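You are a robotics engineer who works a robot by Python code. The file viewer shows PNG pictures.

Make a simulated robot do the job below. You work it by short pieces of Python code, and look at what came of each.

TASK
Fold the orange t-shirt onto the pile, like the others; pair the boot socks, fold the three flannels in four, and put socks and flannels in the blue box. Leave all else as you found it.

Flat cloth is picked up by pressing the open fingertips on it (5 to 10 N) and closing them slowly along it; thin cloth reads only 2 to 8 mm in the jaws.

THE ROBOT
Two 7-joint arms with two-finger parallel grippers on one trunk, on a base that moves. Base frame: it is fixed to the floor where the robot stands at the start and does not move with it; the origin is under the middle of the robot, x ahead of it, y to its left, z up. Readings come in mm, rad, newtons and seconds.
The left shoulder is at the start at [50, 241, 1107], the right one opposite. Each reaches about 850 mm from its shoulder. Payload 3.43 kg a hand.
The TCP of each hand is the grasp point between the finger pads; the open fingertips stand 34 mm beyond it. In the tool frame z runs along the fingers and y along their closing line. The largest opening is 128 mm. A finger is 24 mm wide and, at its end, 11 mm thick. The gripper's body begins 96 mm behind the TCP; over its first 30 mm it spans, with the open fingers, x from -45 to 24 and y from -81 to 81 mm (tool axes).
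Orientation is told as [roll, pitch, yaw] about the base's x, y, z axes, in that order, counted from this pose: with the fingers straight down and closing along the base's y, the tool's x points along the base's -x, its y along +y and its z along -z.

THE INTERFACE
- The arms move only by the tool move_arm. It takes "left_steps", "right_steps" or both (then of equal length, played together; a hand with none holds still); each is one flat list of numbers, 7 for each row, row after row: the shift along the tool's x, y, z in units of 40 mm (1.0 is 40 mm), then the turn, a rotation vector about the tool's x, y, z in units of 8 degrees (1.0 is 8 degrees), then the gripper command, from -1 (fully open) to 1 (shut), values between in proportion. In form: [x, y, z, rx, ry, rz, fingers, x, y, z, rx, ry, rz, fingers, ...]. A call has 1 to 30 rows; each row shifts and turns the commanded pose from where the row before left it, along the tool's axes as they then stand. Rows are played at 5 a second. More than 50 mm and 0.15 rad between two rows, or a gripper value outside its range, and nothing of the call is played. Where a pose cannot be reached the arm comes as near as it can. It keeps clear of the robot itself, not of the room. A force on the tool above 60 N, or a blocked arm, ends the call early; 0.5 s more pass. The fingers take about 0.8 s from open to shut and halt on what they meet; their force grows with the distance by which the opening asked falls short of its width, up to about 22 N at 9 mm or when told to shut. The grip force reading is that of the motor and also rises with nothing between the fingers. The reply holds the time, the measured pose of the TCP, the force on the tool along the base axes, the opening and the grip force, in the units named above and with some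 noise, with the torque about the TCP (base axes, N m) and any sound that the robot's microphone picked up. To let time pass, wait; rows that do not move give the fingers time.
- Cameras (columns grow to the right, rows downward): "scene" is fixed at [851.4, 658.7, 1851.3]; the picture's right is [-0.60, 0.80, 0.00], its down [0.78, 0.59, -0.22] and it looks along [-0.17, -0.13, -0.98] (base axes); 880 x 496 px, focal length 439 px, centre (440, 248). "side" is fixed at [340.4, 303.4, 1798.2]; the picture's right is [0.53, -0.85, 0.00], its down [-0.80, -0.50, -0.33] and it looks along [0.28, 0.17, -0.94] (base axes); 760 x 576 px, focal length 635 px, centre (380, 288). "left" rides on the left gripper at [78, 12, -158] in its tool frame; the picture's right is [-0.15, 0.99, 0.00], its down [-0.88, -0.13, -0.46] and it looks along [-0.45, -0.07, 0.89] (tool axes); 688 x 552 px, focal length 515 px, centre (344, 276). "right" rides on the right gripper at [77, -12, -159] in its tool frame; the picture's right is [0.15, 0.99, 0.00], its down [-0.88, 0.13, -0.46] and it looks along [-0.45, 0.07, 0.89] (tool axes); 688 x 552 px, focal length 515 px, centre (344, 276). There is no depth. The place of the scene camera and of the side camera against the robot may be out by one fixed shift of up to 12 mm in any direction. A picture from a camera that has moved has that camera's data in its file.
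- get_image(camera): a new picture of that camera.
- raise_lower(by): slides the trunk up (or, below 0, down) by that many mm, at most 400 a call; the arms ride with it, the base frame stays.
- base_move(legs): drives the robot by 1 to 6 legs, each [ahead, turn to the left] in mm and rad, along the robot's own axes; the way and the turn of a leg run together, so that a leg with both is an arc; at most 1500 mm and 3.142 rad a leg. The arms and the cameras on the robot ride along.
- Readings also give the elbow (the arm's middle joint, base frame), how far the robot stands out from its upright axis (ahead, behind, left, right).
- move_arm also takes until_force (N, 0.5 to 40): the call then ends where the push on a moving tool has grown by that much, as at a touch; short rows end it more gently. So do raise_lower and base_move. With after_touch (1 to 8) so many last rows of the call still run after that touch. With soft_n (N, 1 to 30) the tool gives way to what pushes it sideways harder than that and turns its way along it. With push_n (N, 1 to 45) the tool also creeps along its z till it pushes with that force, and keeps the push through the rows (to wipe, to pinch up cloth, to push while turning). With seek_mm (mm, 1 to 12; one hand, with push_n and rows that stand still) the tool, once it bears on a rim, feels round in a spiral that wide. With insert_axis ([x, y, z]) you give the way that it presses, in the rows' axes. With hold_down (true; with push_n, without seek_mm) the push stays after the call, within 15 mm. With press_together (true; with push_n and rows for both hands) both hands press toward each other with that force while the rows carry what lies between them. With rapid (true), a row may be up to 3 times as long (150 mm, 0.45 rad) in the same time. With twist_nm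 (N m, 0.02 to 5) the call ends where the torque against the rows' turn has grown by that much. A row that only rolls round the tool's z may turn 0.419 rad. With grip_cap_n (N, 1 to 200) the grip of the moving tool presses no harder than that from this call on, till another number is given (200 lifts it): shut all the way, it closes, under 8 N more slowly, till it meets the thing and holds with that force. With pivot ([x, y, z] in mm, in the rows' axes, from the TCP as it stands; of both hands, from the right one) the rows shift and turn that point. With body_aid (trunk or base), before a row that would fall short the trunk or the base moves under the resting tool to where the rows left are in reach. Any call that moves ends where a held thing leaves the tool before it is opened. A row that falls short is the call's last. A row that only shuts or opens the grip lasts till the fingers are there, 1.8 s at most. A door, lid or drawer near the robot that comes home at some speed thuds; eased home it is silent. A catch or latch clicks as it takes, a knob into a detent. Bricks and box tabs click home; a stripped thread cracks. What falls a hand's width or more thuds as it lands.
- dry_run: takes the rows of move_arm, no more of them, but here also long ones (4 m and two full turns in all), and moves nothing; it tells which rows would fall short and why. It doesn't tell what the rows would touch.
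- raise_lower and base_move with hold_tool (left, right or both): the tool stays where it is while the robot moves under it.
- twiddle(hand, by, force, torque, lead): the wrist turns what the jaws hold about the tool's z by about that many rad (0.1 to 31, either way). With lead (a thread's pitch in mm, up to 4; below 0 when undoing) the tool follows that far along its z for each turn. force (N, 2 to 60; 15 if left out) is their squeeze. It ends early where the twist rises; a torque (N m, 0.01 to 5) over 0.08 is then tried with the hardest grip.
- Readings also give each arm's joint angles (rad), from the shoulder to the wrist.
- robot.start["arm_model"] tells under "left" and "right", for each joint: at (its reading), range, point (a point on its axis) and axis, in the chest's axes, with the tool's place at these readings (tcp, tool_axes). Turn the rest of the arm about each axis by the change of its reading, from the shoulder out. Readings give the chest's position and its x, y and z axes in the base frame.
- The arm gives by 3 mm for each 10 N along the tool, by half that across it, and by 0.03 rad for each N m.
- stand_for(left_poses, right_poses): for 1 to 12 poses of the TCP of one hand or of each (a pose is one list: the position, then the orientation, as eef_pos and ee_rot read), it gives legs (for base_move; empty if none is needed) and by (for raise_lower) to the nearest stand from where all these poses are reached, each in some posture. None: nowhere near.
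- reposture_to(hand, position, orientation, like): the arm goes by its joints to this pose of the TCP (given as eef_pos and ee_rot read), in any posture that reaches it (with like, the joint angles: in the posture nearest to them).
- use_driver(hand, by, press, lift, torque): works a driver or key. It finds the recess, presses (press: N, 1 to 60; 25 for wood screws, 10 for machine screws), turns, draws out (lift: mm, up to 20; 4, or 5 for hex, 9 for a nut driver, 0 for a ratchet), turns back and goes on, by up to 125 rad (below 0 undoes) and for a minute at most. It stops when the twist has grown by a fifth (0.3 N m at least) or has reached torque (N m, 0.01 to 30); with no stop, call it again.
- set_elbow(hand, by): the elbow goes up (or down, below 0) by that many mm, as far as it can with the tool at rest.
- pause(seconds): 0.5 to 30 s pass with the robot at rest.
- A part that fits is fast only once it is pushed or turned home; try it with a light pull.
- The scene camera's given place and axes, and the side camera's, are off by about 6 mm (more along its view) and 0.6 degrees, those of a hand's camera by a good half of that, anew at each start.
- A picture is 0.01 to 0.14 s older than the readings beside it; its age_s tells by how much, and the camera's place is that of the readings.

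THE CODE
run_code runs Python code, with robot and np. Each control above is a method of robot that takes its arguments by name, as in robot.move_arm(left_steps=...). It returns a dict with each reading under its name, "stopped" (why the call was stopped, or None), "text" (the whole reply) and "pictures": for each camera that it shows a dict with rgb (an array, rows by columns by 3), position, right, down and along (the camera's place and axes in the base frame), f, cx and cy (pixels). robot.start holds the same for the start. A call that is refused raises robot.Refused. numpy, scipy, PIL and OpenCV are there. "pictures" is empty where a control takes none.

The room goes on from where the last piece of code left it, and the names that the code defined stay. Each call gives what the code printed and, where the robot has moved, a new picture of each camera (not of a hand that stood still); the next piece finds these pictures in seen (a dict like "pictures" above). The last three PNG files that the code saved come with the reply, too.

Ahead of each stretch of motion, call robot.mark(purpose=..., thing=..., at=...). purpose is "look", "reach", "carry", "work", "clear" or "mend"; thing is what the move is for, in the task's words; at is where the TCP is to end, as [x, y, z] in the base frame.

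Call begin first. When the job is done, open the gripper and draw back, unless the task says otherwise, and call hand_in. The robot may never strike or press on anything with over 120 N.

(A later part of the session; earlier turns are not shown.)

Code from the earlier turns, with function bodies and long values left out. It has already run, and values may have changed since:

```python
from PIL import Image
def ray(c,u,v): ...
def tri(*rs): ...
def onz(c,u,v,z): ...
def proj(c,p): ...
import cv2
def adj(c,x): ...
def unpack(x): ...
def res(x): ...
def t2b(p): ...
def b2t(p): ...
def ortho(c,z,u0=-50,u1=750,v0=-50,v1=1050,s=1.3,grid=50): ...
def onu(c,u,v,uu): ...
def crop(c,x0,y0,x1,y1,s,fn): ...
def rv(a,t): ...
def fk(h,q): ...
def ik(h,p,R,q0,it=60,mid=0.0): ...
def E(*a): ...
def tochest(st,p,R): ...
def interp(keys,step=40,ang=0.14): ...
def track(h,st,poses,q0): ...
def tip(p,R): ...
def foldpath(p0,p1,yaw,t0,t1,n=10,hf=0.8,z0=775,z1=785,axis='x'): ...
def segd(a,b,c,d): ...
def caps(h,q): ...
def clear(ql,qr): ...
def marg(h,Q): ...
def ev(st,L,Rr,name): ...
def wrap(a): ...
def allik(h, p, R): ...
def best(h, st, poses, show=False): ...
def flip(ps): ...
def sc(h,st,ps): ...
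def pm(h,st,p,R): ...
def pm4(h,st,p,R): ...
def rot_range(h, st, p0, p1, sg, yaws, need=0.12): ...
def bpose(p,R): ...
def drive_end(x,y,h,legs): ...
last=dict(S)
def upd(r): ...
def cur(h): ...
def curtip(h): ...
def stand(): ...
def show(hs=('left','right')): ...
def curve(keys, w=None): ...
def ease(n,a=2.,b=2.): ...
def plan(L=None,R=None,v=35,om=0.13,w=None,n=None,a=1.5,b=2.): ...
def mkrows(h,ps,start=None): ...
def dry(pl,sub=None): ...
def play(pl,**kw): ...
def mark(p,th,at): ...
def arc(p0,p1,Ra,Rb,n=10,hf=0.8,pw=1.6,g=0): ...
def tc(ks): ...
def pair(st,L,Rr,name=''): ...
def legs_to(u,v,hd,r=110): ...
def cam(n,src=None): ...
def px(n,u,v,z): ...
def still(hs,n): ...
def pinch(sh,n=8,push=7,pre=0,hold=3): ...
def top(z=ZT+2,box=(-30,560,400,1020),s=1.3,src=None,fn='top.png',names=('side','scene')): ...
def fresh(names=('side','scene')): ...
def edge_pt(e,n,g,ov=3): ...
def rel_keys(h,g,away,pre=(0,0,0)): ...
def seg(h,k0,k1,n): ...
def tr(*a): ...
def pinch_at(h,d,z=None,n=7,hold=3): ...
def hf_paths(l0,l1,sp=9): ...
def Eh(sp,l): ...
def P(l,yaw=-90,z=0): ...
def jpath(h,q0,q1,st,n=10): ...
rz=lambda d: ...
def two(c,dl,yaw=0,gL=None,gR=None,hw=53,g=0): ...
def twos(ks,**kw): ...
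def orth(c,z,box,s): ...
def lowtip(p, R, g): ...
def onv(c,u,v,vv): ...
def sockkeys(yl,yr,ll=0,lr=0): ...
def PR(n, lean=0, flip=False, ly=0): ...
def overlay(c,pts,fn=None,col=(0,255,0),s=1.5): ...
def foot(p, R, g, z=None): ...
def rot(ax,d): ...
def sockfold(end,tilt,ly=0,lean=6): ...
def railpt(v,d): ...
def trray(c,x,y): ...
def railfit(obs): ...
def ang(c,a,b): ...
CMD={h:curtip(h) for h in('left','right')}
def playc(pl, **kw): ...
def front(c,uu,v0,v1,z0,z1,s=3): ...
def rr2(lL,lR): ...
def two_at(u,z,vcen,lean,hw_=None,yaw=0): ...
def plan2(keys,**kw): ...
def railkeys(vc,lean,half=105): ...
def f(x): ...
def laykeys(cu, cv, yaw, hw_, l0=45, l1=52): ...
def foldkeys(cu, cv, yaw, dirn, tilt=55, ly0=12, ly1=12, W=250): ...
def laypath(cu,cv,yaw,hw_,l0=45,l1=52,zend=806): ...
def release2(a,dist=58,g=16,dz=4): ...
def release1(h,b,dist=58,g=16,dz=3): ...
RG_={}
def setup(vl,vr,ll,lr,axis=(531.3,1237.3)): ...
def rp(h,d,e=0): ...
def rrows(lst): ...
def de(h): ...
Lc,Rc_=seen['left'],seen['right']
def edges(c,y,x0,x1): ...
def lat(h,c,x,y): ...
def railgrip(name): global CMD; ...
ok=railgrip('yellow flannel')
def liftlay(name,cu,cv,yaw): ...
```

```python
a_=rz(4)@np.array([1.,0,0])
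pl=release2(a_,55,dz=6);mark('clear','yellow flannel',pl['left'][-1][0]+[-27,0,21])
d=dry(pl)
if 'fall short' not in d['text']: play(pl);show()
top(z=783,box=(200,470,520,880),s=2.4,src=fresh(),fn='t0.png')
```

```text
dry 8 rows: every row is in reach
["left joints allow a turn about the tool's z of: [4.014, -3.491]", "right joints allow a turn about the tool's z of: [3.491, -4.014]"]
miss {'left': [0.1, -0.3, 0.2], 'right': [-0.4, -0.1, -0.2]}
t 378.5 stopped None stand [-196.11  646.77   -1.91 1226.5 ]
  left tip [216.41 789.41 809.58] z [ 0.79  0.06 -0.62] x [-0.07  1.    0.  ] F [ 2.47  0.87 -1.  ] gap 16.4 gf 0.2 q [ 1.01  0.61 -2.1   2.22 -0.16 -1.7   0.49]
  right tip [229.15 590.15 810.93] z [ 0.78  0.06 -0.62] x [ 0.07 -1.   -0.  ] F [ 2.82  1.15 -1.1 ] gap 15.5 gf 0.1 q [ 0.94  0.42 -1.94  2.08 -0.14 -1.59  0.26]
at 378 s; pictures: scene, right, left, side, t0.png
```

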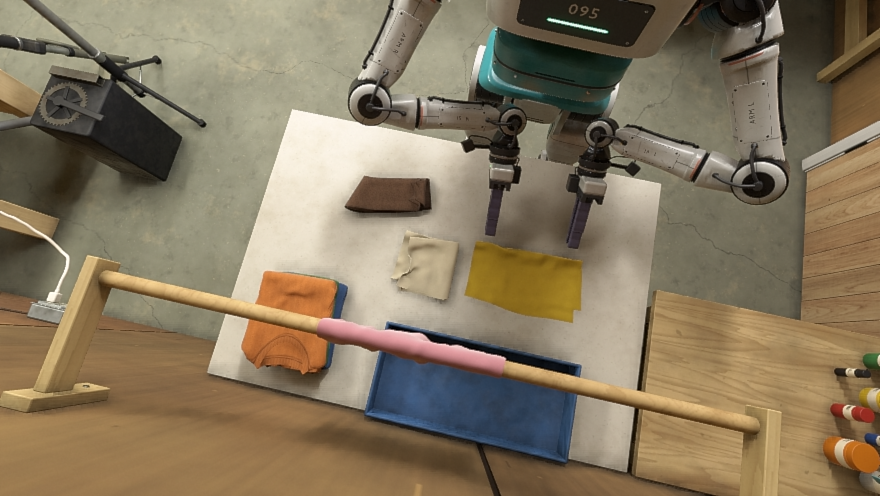

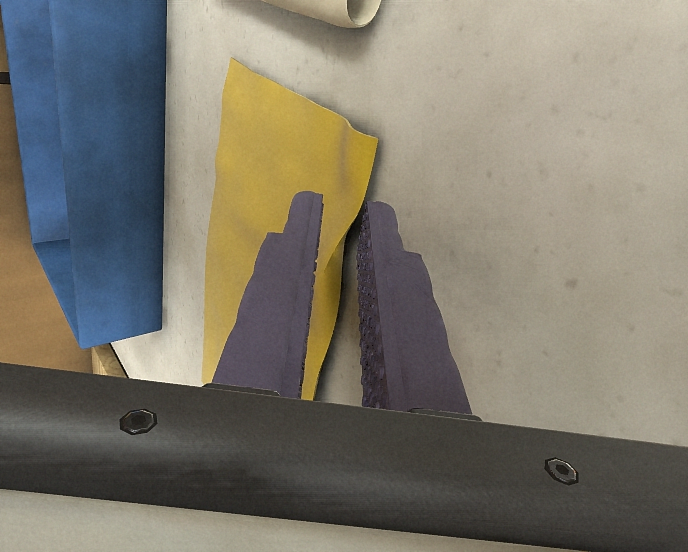

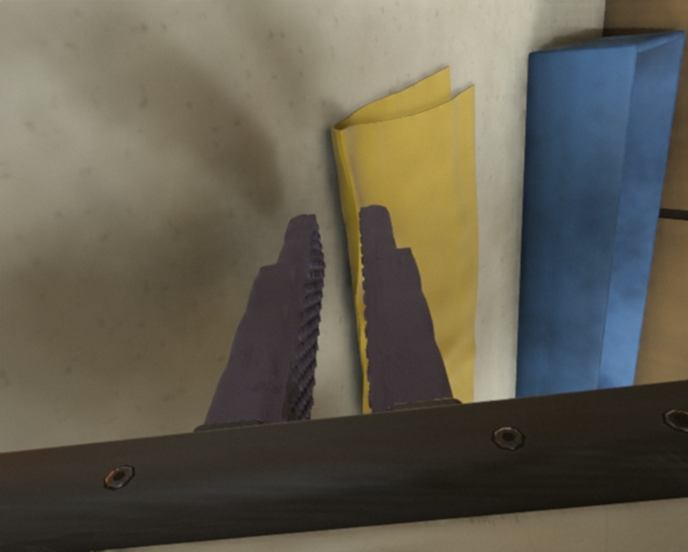

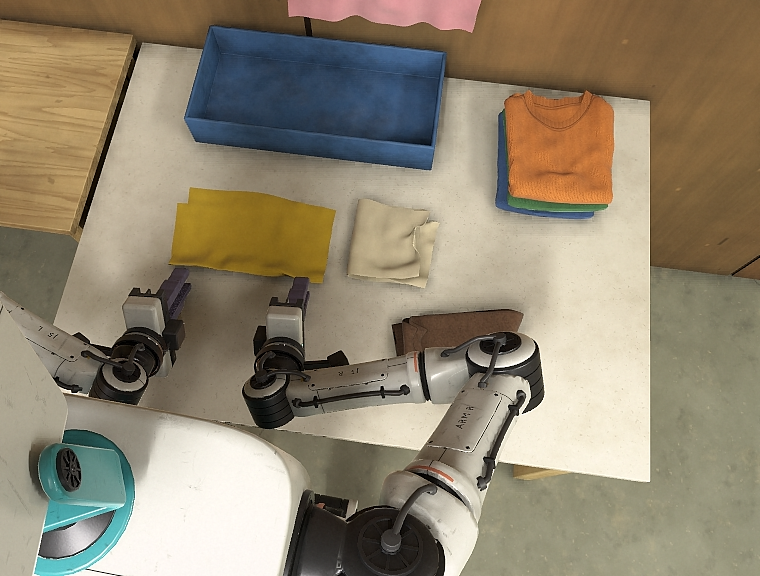

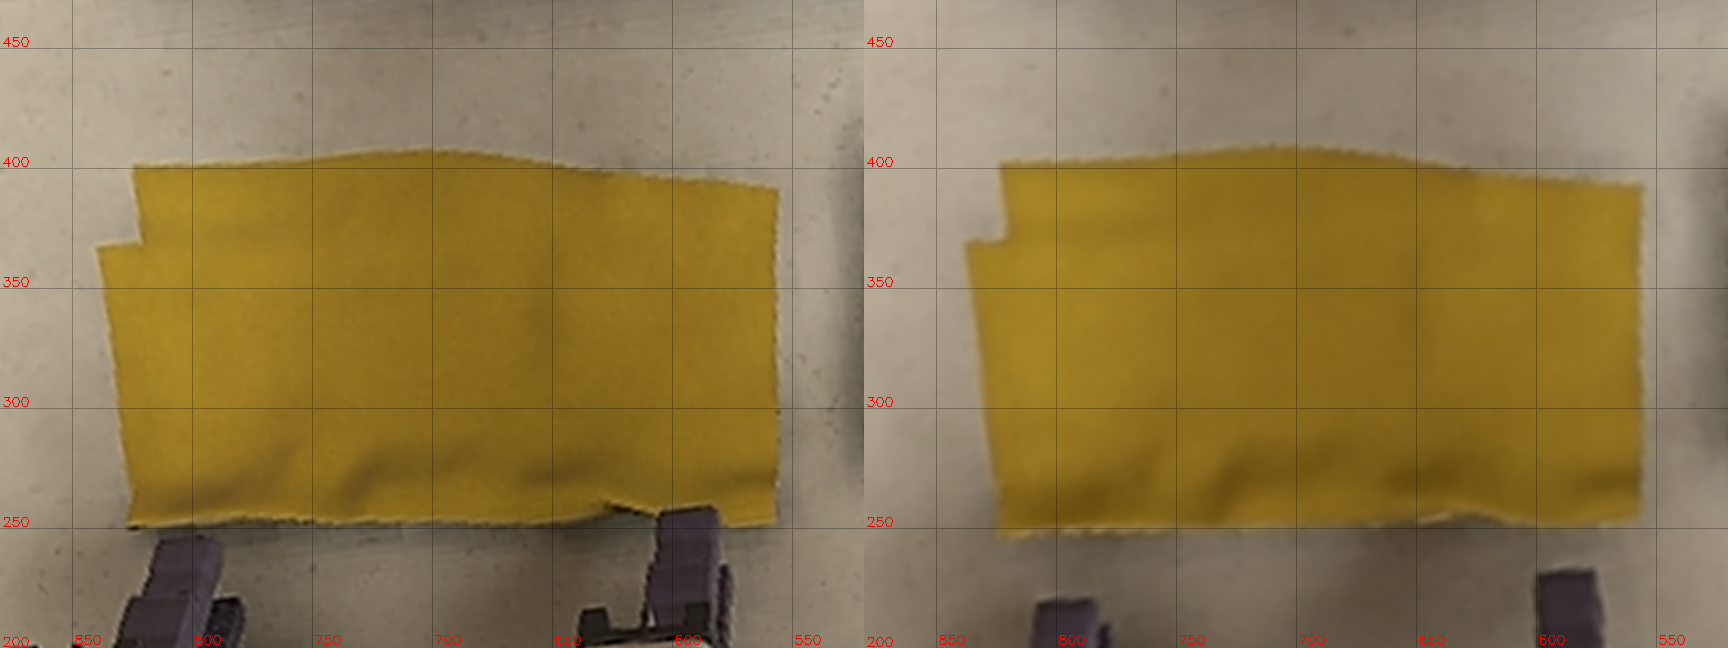

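```python
g=38;nR=np.array([0,-1.,0])
Ra=PR(nR[:2],4,True,8);Rb=PR(nR[:2],-54,True,10)
pq=np.array([324,558.5,0])-nR*(g/2-3.5)
p0=pq-nR*17+[0,0,784];p1=np.array([324,807,806.])
print(sc('left',stand(),tc(arc(p0,p1,Ra,Rb,n=10,hf=.8)+[(p1+[0,60,5],Rb,16)])))
pr_,Rr_=curtip('right');pl_,Rl_=curtip('left')
pl=plan(R=[(pr_+[15,-50,70],Rr_,30),(np.array([330,380,1060.]),P(45,90),50)],
        L=[(pl_+[10,-15,40],E('z',-75,'y',-45),25),(pq+[-10,55,840],E('z',-12,'y',-12),g),(pq+[0,0,797],Ra,g)],v=42,om=.14)
d=dry(pl)
QL,eL=track('left',stand(),tc(pl['left']),last['left_joint angles']);QR,eR=track('right',stand(),tc(pl['right']),last['right_joint angles'])
cl=[round(clear(a,b)) for a,b in zip(QL,QR)];print(cl)
mark('reach','yellow flannel',pq+[0,0,817])
if 'fall short' not in d['text'] and min(cl)>30:
    play(pl);show()
    S1=fresh(('left',));overlay(S1['left'],foot(pq+[0,0,782],Ra,g),fn='o.png',s=1.5)
```

```text
[0.32, -9.0, -9.0, 0.32]
dry 15 rows: every row is in reach
[105, 121, 128, 123, 117, 112, 109, 109, 103, 99, 96, 95, 96, 106, 103]
["left joints allow a turn about the tool's z of: [4.189, -1.92]", "right joints allow a turn about the tool's z of: [3.491, -2.967]"]
miss {'left': [0.8, 0.6, -0.7], 'right': [-0.6, 0.2, 1.8]}
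t 382.0 stopped None stand [-196.11  646.77   -1.91 1226.3 ]
  left tip [324.8  574.56 796.3 ] z [ 0.14  0.07 -0.99] x [-0.99  0.   -0.14] F [-0.2  -0.68  0.7 ] gap 36.4 gf 0.1 q [ 1.04 -0.16 -1.25  0.95  0.76 -1.56  1.06]
  right tip [ 329.39  380.19 1061.77] z [ 0.71 -0.   -0.7 ] x [-0. -1.  0.] F [ 1.15  2.33 -0.9 ] gap 49.6 gf 0.0 q [ 1.6   1.16 -1.51  2.29  0.92 -1.28 -0.39]
at 382 s; pictures: scene, right, left, side, o.png
```

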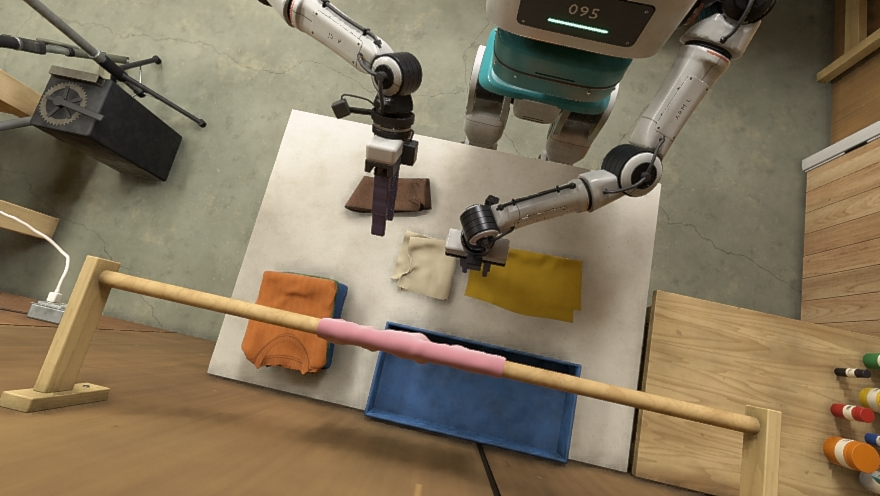

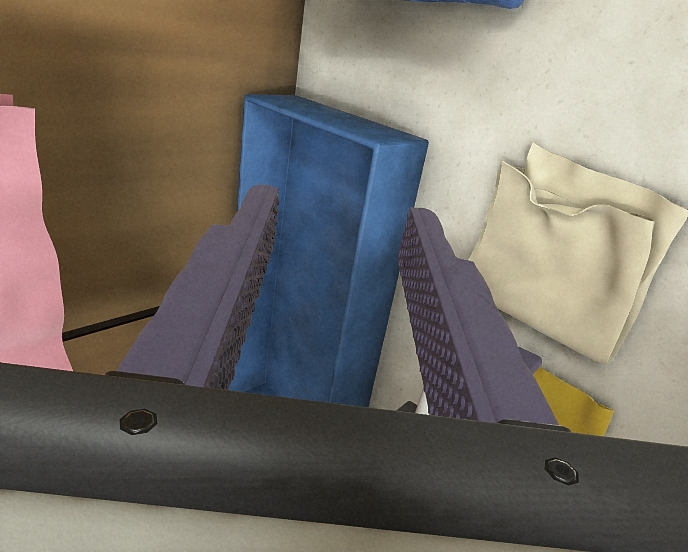

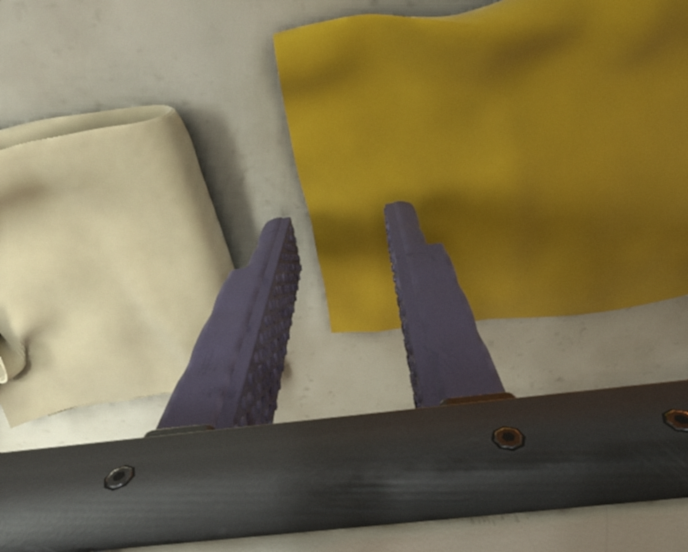

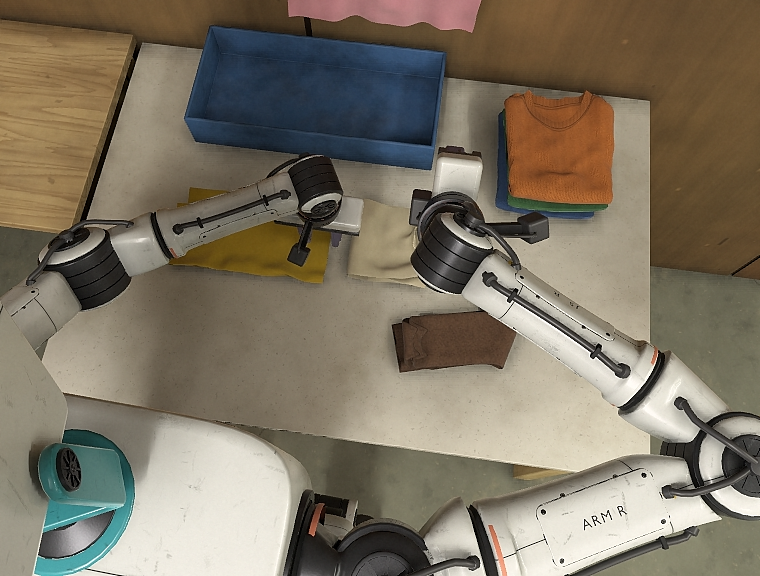

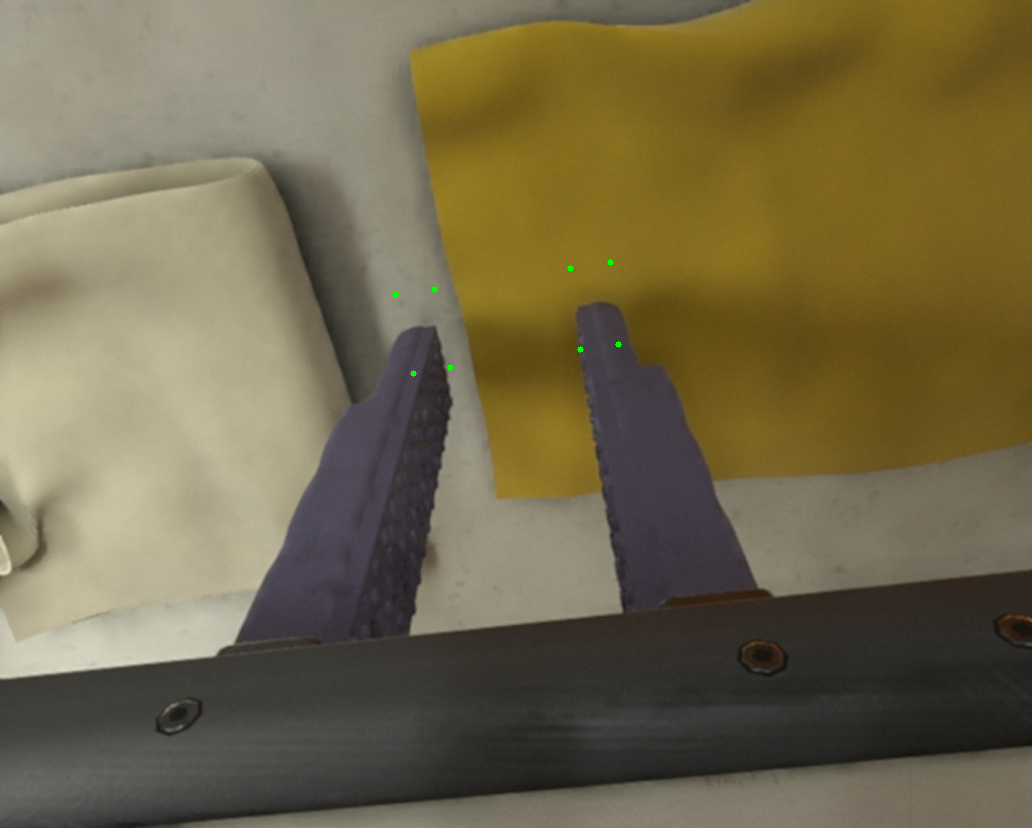

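```python
g=41;pq=np.array([325,578.5,0])
play(plan(L=[(pq+[0,0,788],Ra,g)],v=5))
play(still(['left'],4),push_n=7);show(['left'])
pinch({'left':-nR*18.5},n=8,hold=2)
S1=fresh(('left',));Image.fromarray(S1['left']['rgb']).save('a.png')
p0,Rn=curtip('left');p1=np.array([325,806,806.])
ks=arc(p0+[0,0,4],p1,Rn,Rb,n=12,hf=0.85)
mark('work','yellow flannel',p1+[0,28,19])
full=plan(L=ks[1:],v=20);d=dry(full)
n=len(full['left']);k=int(n*0.45)
if 'fall short' not in d['text']:
    play({'left':full['left'][:k]});show(['left'])
```

```text
["left joints allow a turn about the tool's z of: [4.189, -2.094]"]
miss {'left': [-0.3, -0.9, 0.6]}
["left joints allow a turn about the tool's z of: [4.189, -1.92]"]
miss {'left': [0.9, 0.9, -5.4]}
t 384.1 stopped None stand [-196.16  646.9    -1.91 1226.4 ]
  left tip [325.51 578.49 783.2 ] z [ 0.14  0.06 -0.99] x [-0.99 -0.   -0.14] F [-0.64  1.27  6.2 ] gap 40.0 gf 0.1 q [ 1.02 -0.15 -1.25  0.94  0.75 -1.52  1.06]
["left joints allow a turn about the tool's z of: [4.189, -2.094]"]
miss {'left': [-0.2, -1.6, -0.3]}
t 386.3 stopped None stand [-196.11  646.77   -1.91 1226.3 ]
  left tip [325.33 595.39 782.93] z [ 0.14  0.07 -0.99] x [-0.99  0.   -0.14] F [ 0.36 -2.13  6.3 ] gap 8.3 gf 19.5 q [ 1.   -0.09 -1.25  1.02  0.74 -1.54  1.07]
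dry 17 rows: every row is in reach
["left joints allow a turn about the tool's z of: [4.014, -2.793]"]
miss {'left': [0.3, 2.3, -2.2]}
t 388.2 stopped None stand [-196.11  646.77   -1.91 1226.3 ]
  left tip [325.49 676.45 871.59] z [ 0.15 -0.3  -0.94] x [-0.99  0.   -0.15] F [2.23 0.09 1.5 ] gap 7.7 gf 19.2 q [ 0.9   0.41 -0.95  1.61  1.   -1.51  0.94]
at 388 s; pictures: scene, left, side, a.png
```

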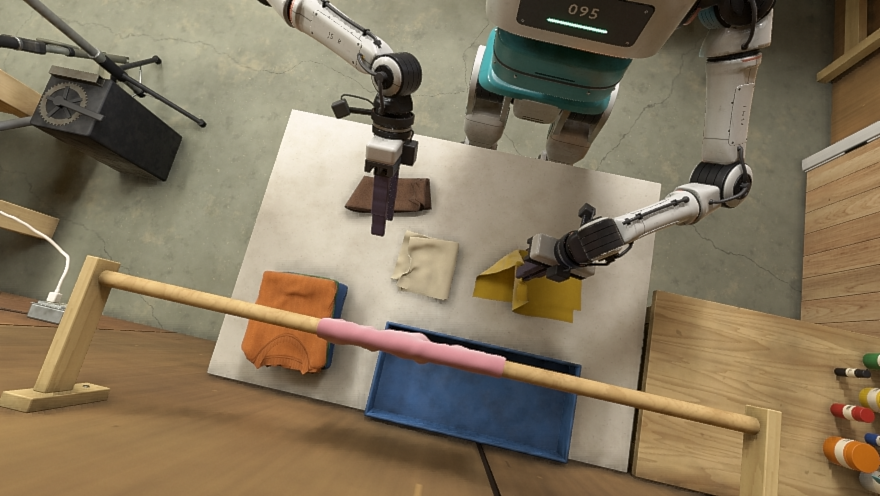

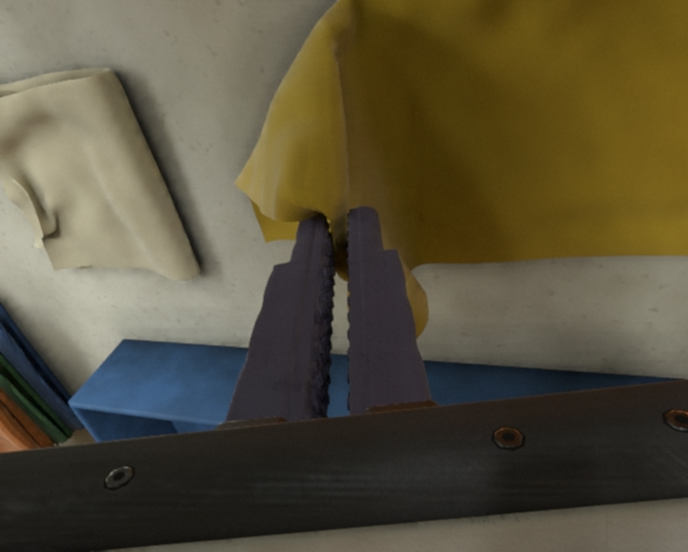

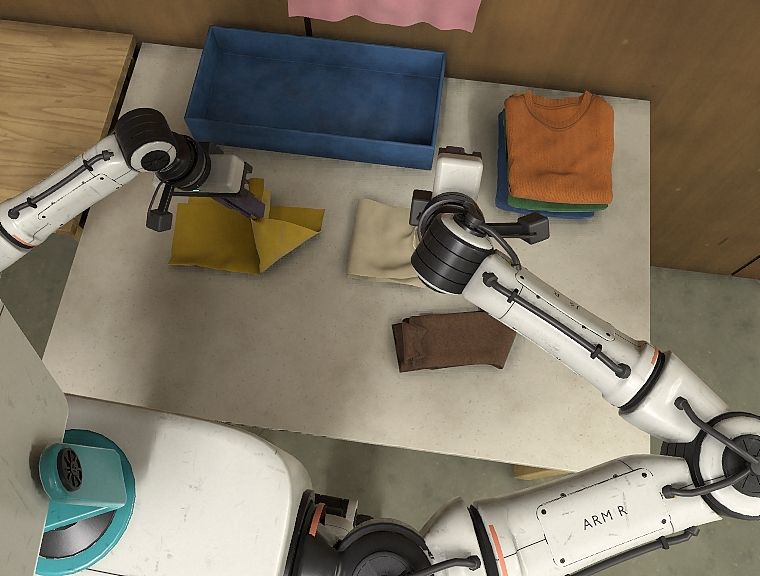

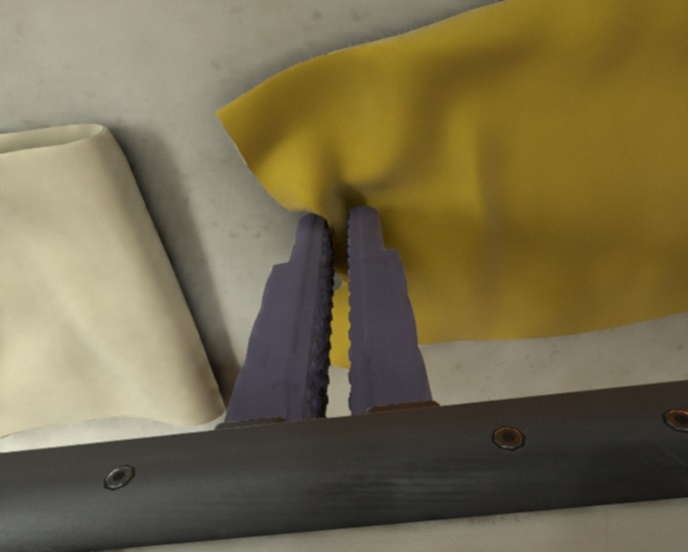

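```python
S1=fresh()
top(z=783,box=(200,470,520,880),s=2.4,src=S1,fn='t0.png')
crop(S1['side'],150,150,360,300,6,'a.png');crop(S1['scene'],450,215,610,340,7,'b.png')
```

```text
at 389 s; pictures: t0.png, a.png, b.png
```

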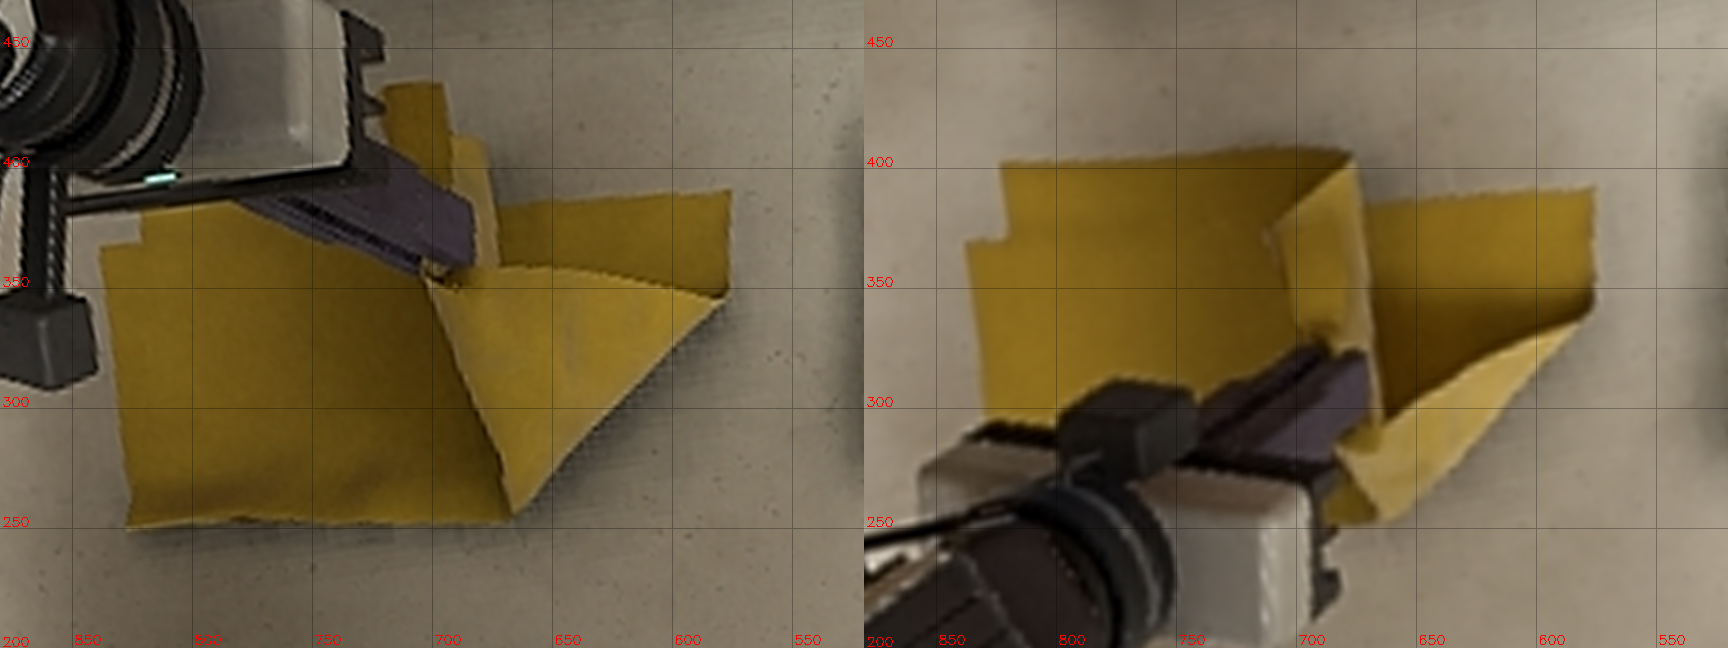

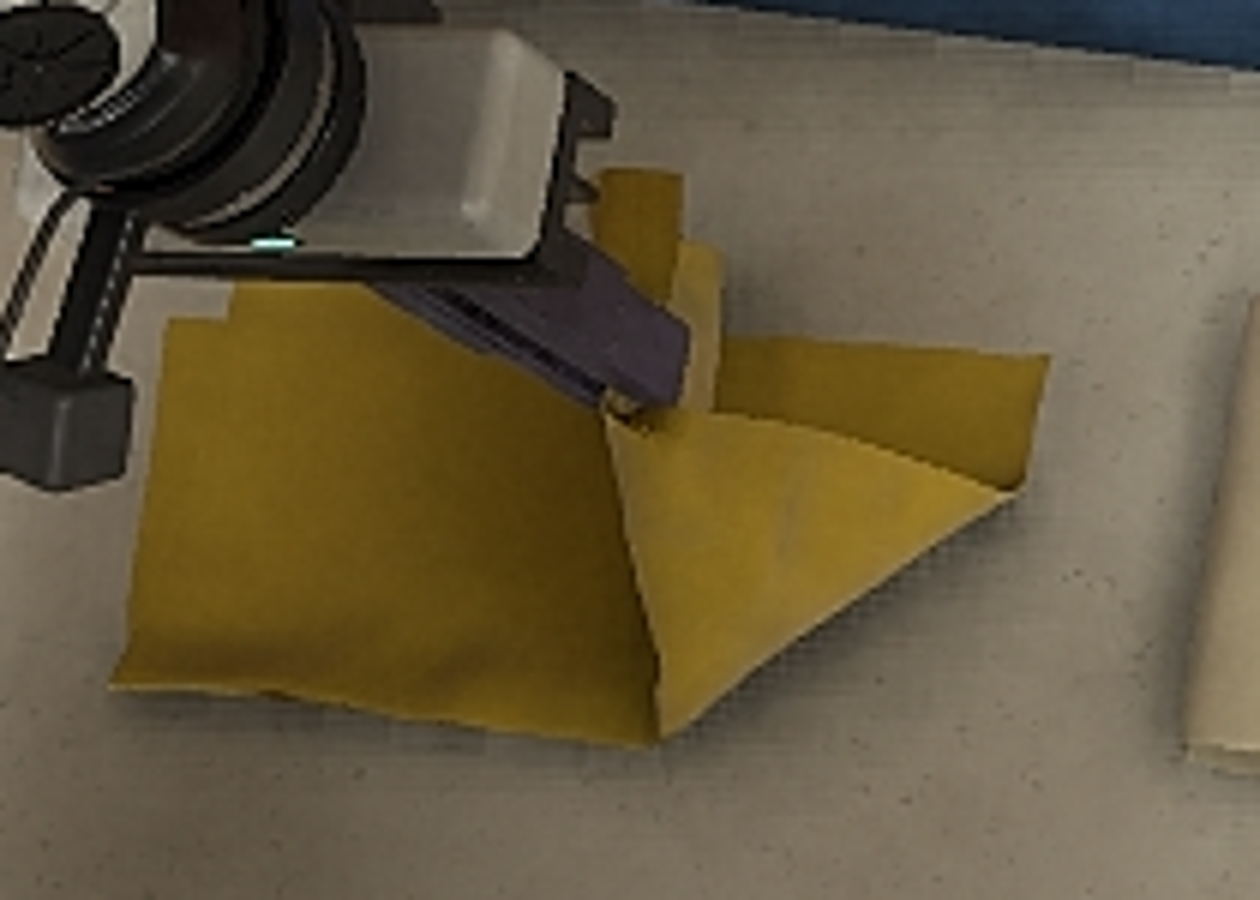

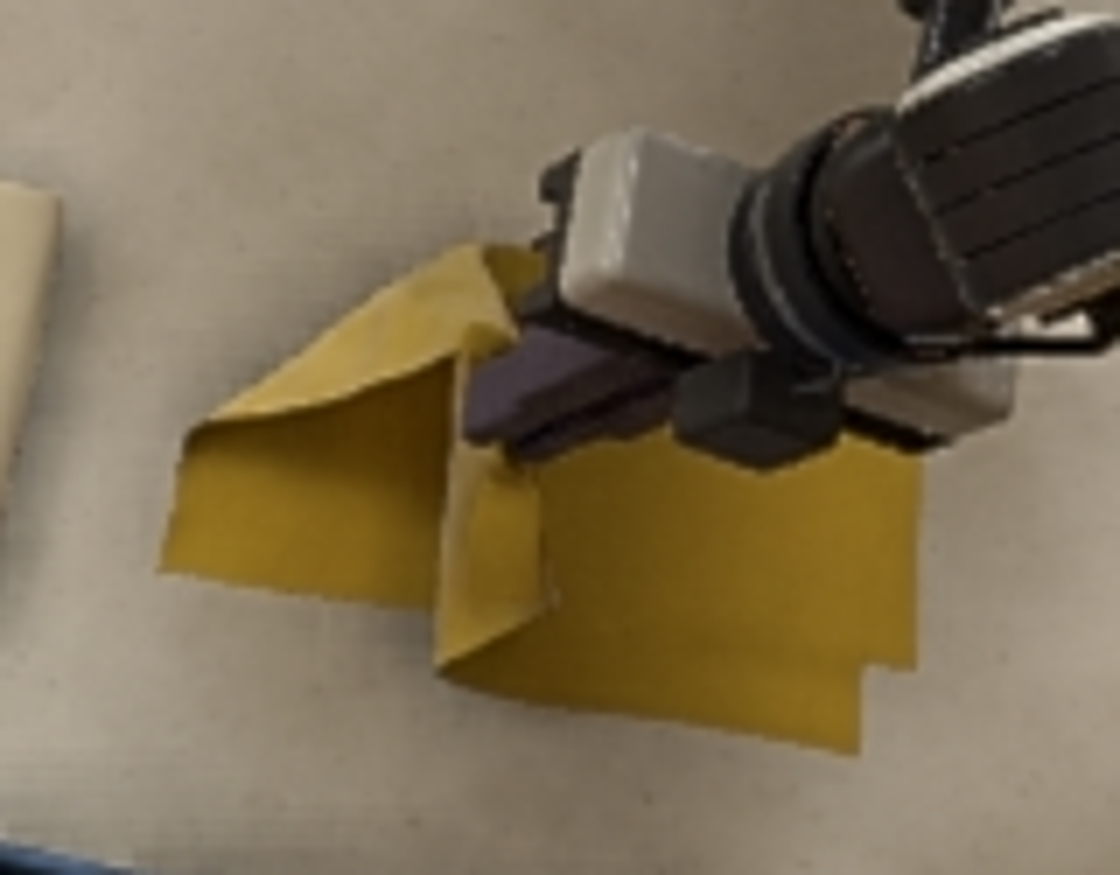

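```python
mark('mend','yellow flannel',pq+[0,0,817])
Ra2=PR(nR[:2],4,True,5)
back=[(p,R,0) for p,R,_ in full['left'][:k][::-1][1::2]]
pe=np.array([324,596,787.])
pl=plan(L=[b_ for b_ in back if b_[0][2]>805]+[(pe+[0,0,8],Ra2,0),(pe,Ra2,0)],v=22)
pl['left']+=[(pe+nR*s*17,Ra2,7+34*s) for s in(.25,.5,.75,1,1)]
d=dry(pl)
if 'fall short' not in d['text']: play(pl);show(['left'])
top(z=783,box=(200,470,520,880),s=2.4,src=fresh(),fn='t0.png')
```

```text
dry 13 rows: every row is in reach
["left joints allow a turn about the tool's z of: [4.014, -1.745]"]
miss {'left': [-0.0, 0.2, -1.1]}
t 391.5 stopped None stand [-196.11  646.77   -1.91 1226.3 ]
  left tip [323.98 579.2  785.91] z [ 0.09  0.07 -0.99] x [-1.   -0.   -0.09] F [0.75 0.21 1.2 ] gap 40.9 gf 0.1 q [ 1.03 -0.19 -1.21  0.86  0.76 -1.55  1.  ]
at 392 s; pictures: scene, left, side, t0.png
```

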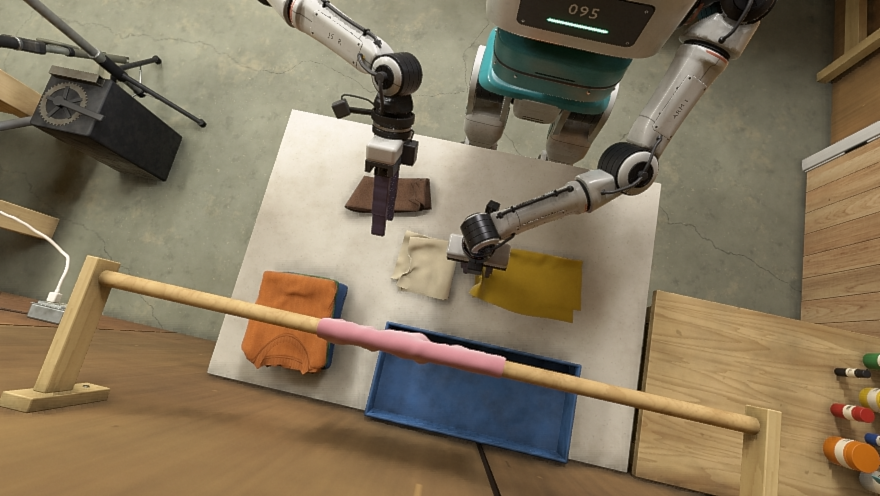

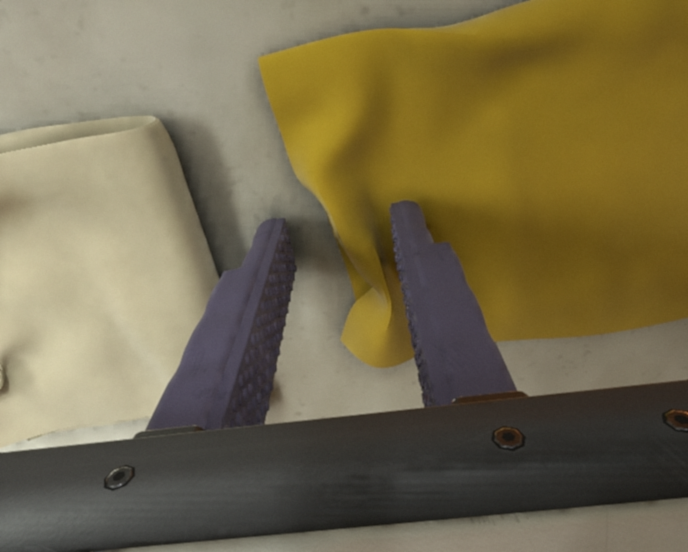

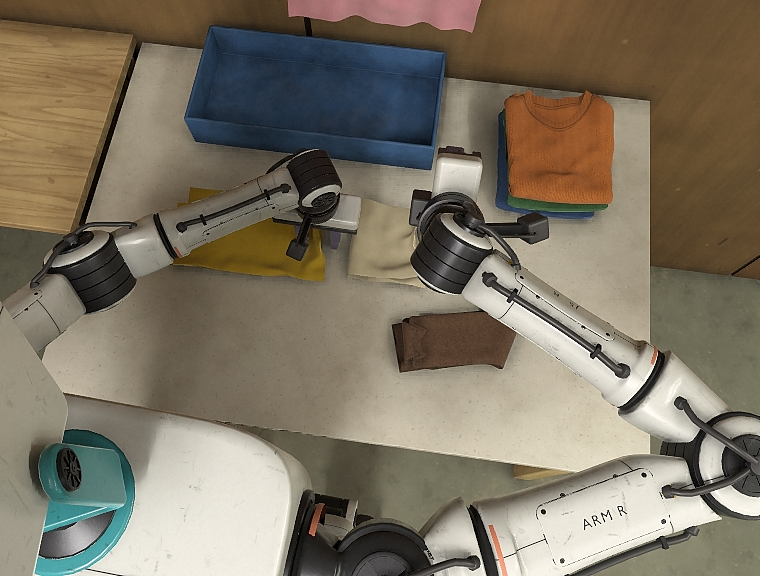

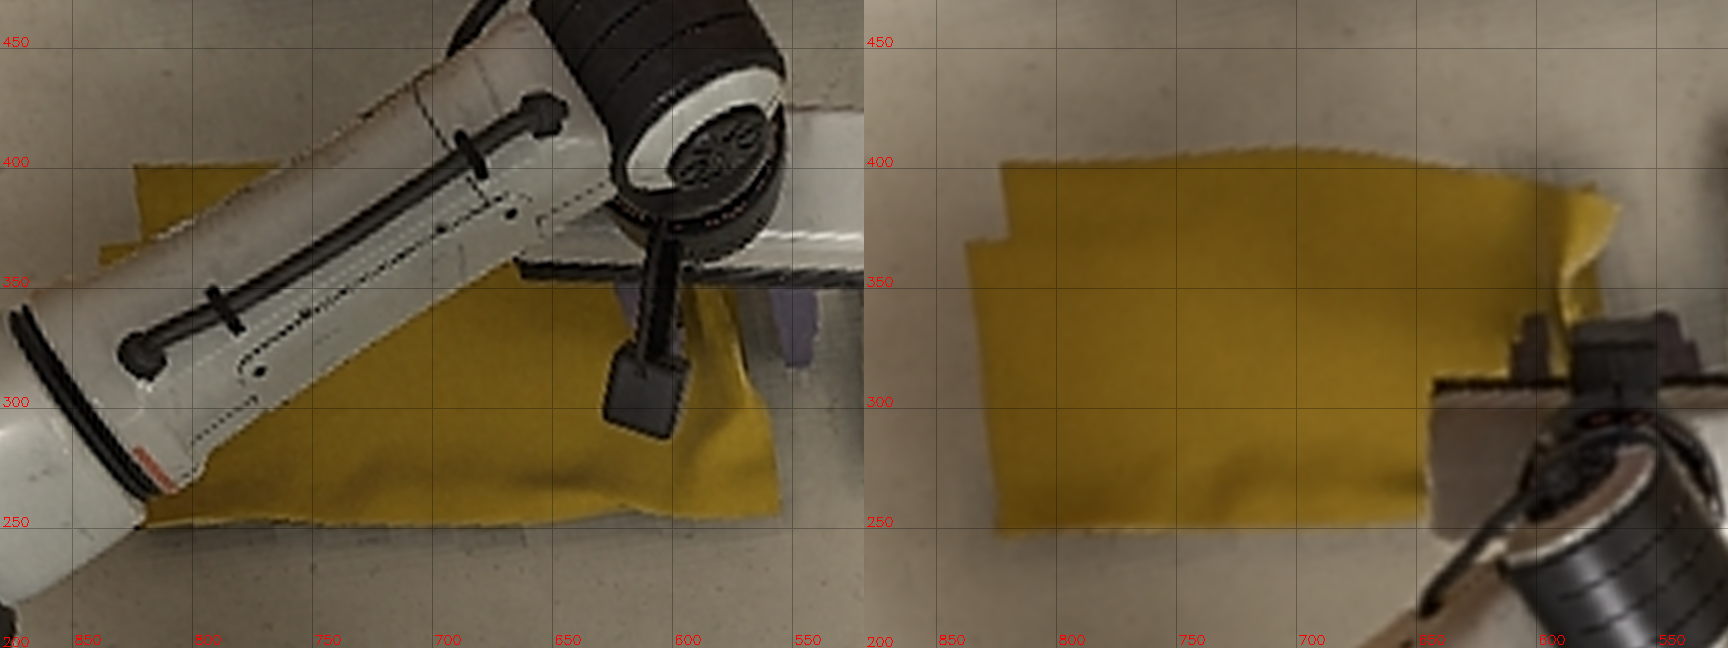

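```python
Lc=seen['left'];im=Lc['rgb'][130:390,240:460].astype(np.float32);im=np.clip((im-30)*1.7,0,255).astype(np.uint8)
Image.fromarray(cv2.resize(im,None,fx=4,fy=4,interpolation=cv2.INTER_CUBIC)).save('a.png')
for x,y in((328,215),(341,250),(353,290),(300,180)): print(b2t(onz(Lc,x,y,781)).round(1))
```

```text
[318.3 573.8 781. ]
[335.1 576.7 781. ]
[356.  579.1 781. ]
[301.8 565.5 781. ]
at 392 s; pictures: a.png
```

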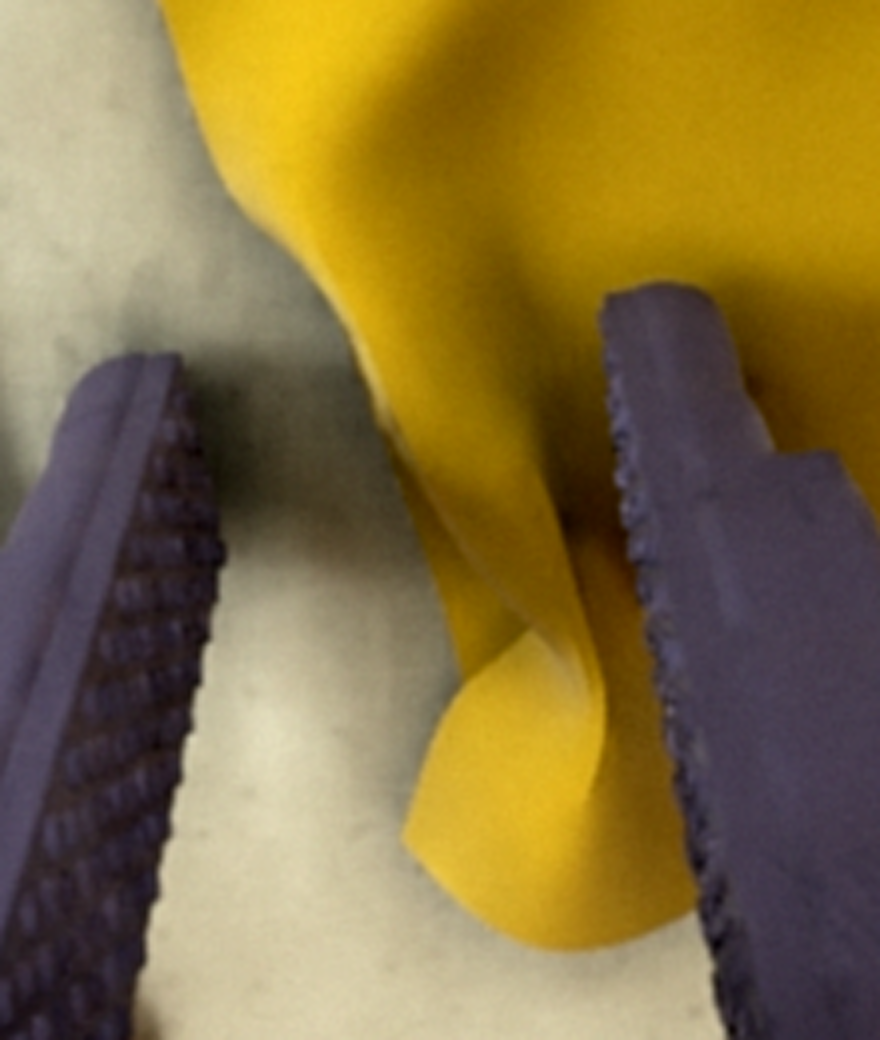

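```python
g=40;pq=np.array([333,590.5,0])
mark('mend','yellow flannel',pq+[0,0,817])
play({'left':[(np.array([326,581,792.]),Ra2,g),(np.array([331,588,792.]),Ra2,g),(pq+[0,0,787.5],Ra2,g)]})
play(still(['left'],4),push_n=8);show(['left'])
pinch({'left':-nR*17.5},n=8,hold=2,push=8)
S1=fresh(('left',));Image.fromarray(S1['left']['rgb']).save('a.png')
p0,Rn=curtip('left');p1=np.array([333,793,806.])
ks=arc(p0+[0,0,4],p1,Rn,Rb,n=12,hf=0.85)
mark('work','yellow flannel',p1+[0,28,19])
full=plan(L=ks[1:],v=20);d=dry(full)
n=len(full['left']);k=int(n*0.3)
if 'fall short' not in d['text']:
    play({'left':full['left'][:k]});show(['left'])
top(z=783,box=(200,470,520,880),s=2.4,src=fresh(),fn='t0.png')
```

```text
["left joints allow a turn about the tool's z of: [4.014, -2.094]"]
miss {'left': [0.7, -0.4, 0.7]}
["left joints allow a turn about the tool's z of: [4.014, -2.094]"]
miss {'left': [0.3, -0.5, -5.6]}
t 393.6 stopped None stand [-196.2   646.81   -1.91 1226.  ]
  left tip [333.98 589.62 782.6 ] z [ 0.09  0.06 -0.99] x [-1.    0.   -0.09] F [0.11 0.5  8.6 ] gap 40.6 gf 0.0 q [ 1.04 -0.16 -1.23  0.85  0.8  -1.52  0.98]
["left joints allow a turn about the tool's z of: [4.014, -2.094]"]
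miss {'left': [0.3, -0.9, -0.6]}
t 395.7 stopped None stand [-196.11  646.77   -1.91 1225.9 ]
  left tip [334.31 606.22 782.  ] z [ 0.09  0.06 -0.99] x [-1.    0.   -0.09] F [ 1.05 -3.76  7.8 ] gap 5.7 gf 2.8 q [ 1.02 -0.09 -1.22  0.94  0.79 -1.54  0.98]
dry 16 rows: every row is in reach
["left joints allow a turn about the tool's z of: [4.014, -2.618]"]
miss {'left': [-1.0, 2.4, -3.4]}
t 397.0 stopped None stand [-196.11  646.77   -1.91 1225.9 ]
  left tip [333.08 645.08 829.85] z [ 0.1  -0.13 -0.99] x [-0.99  0.   -0.1 ] F [ 1.44 -1.19  1.7 ] gap 3.5 gf 21.9 q [ 0.97  0.19 -1.08  1.34  0.89 -1.57  0.97]
at 397 s; pictures: scene, left, side, a.png, t0.png
```

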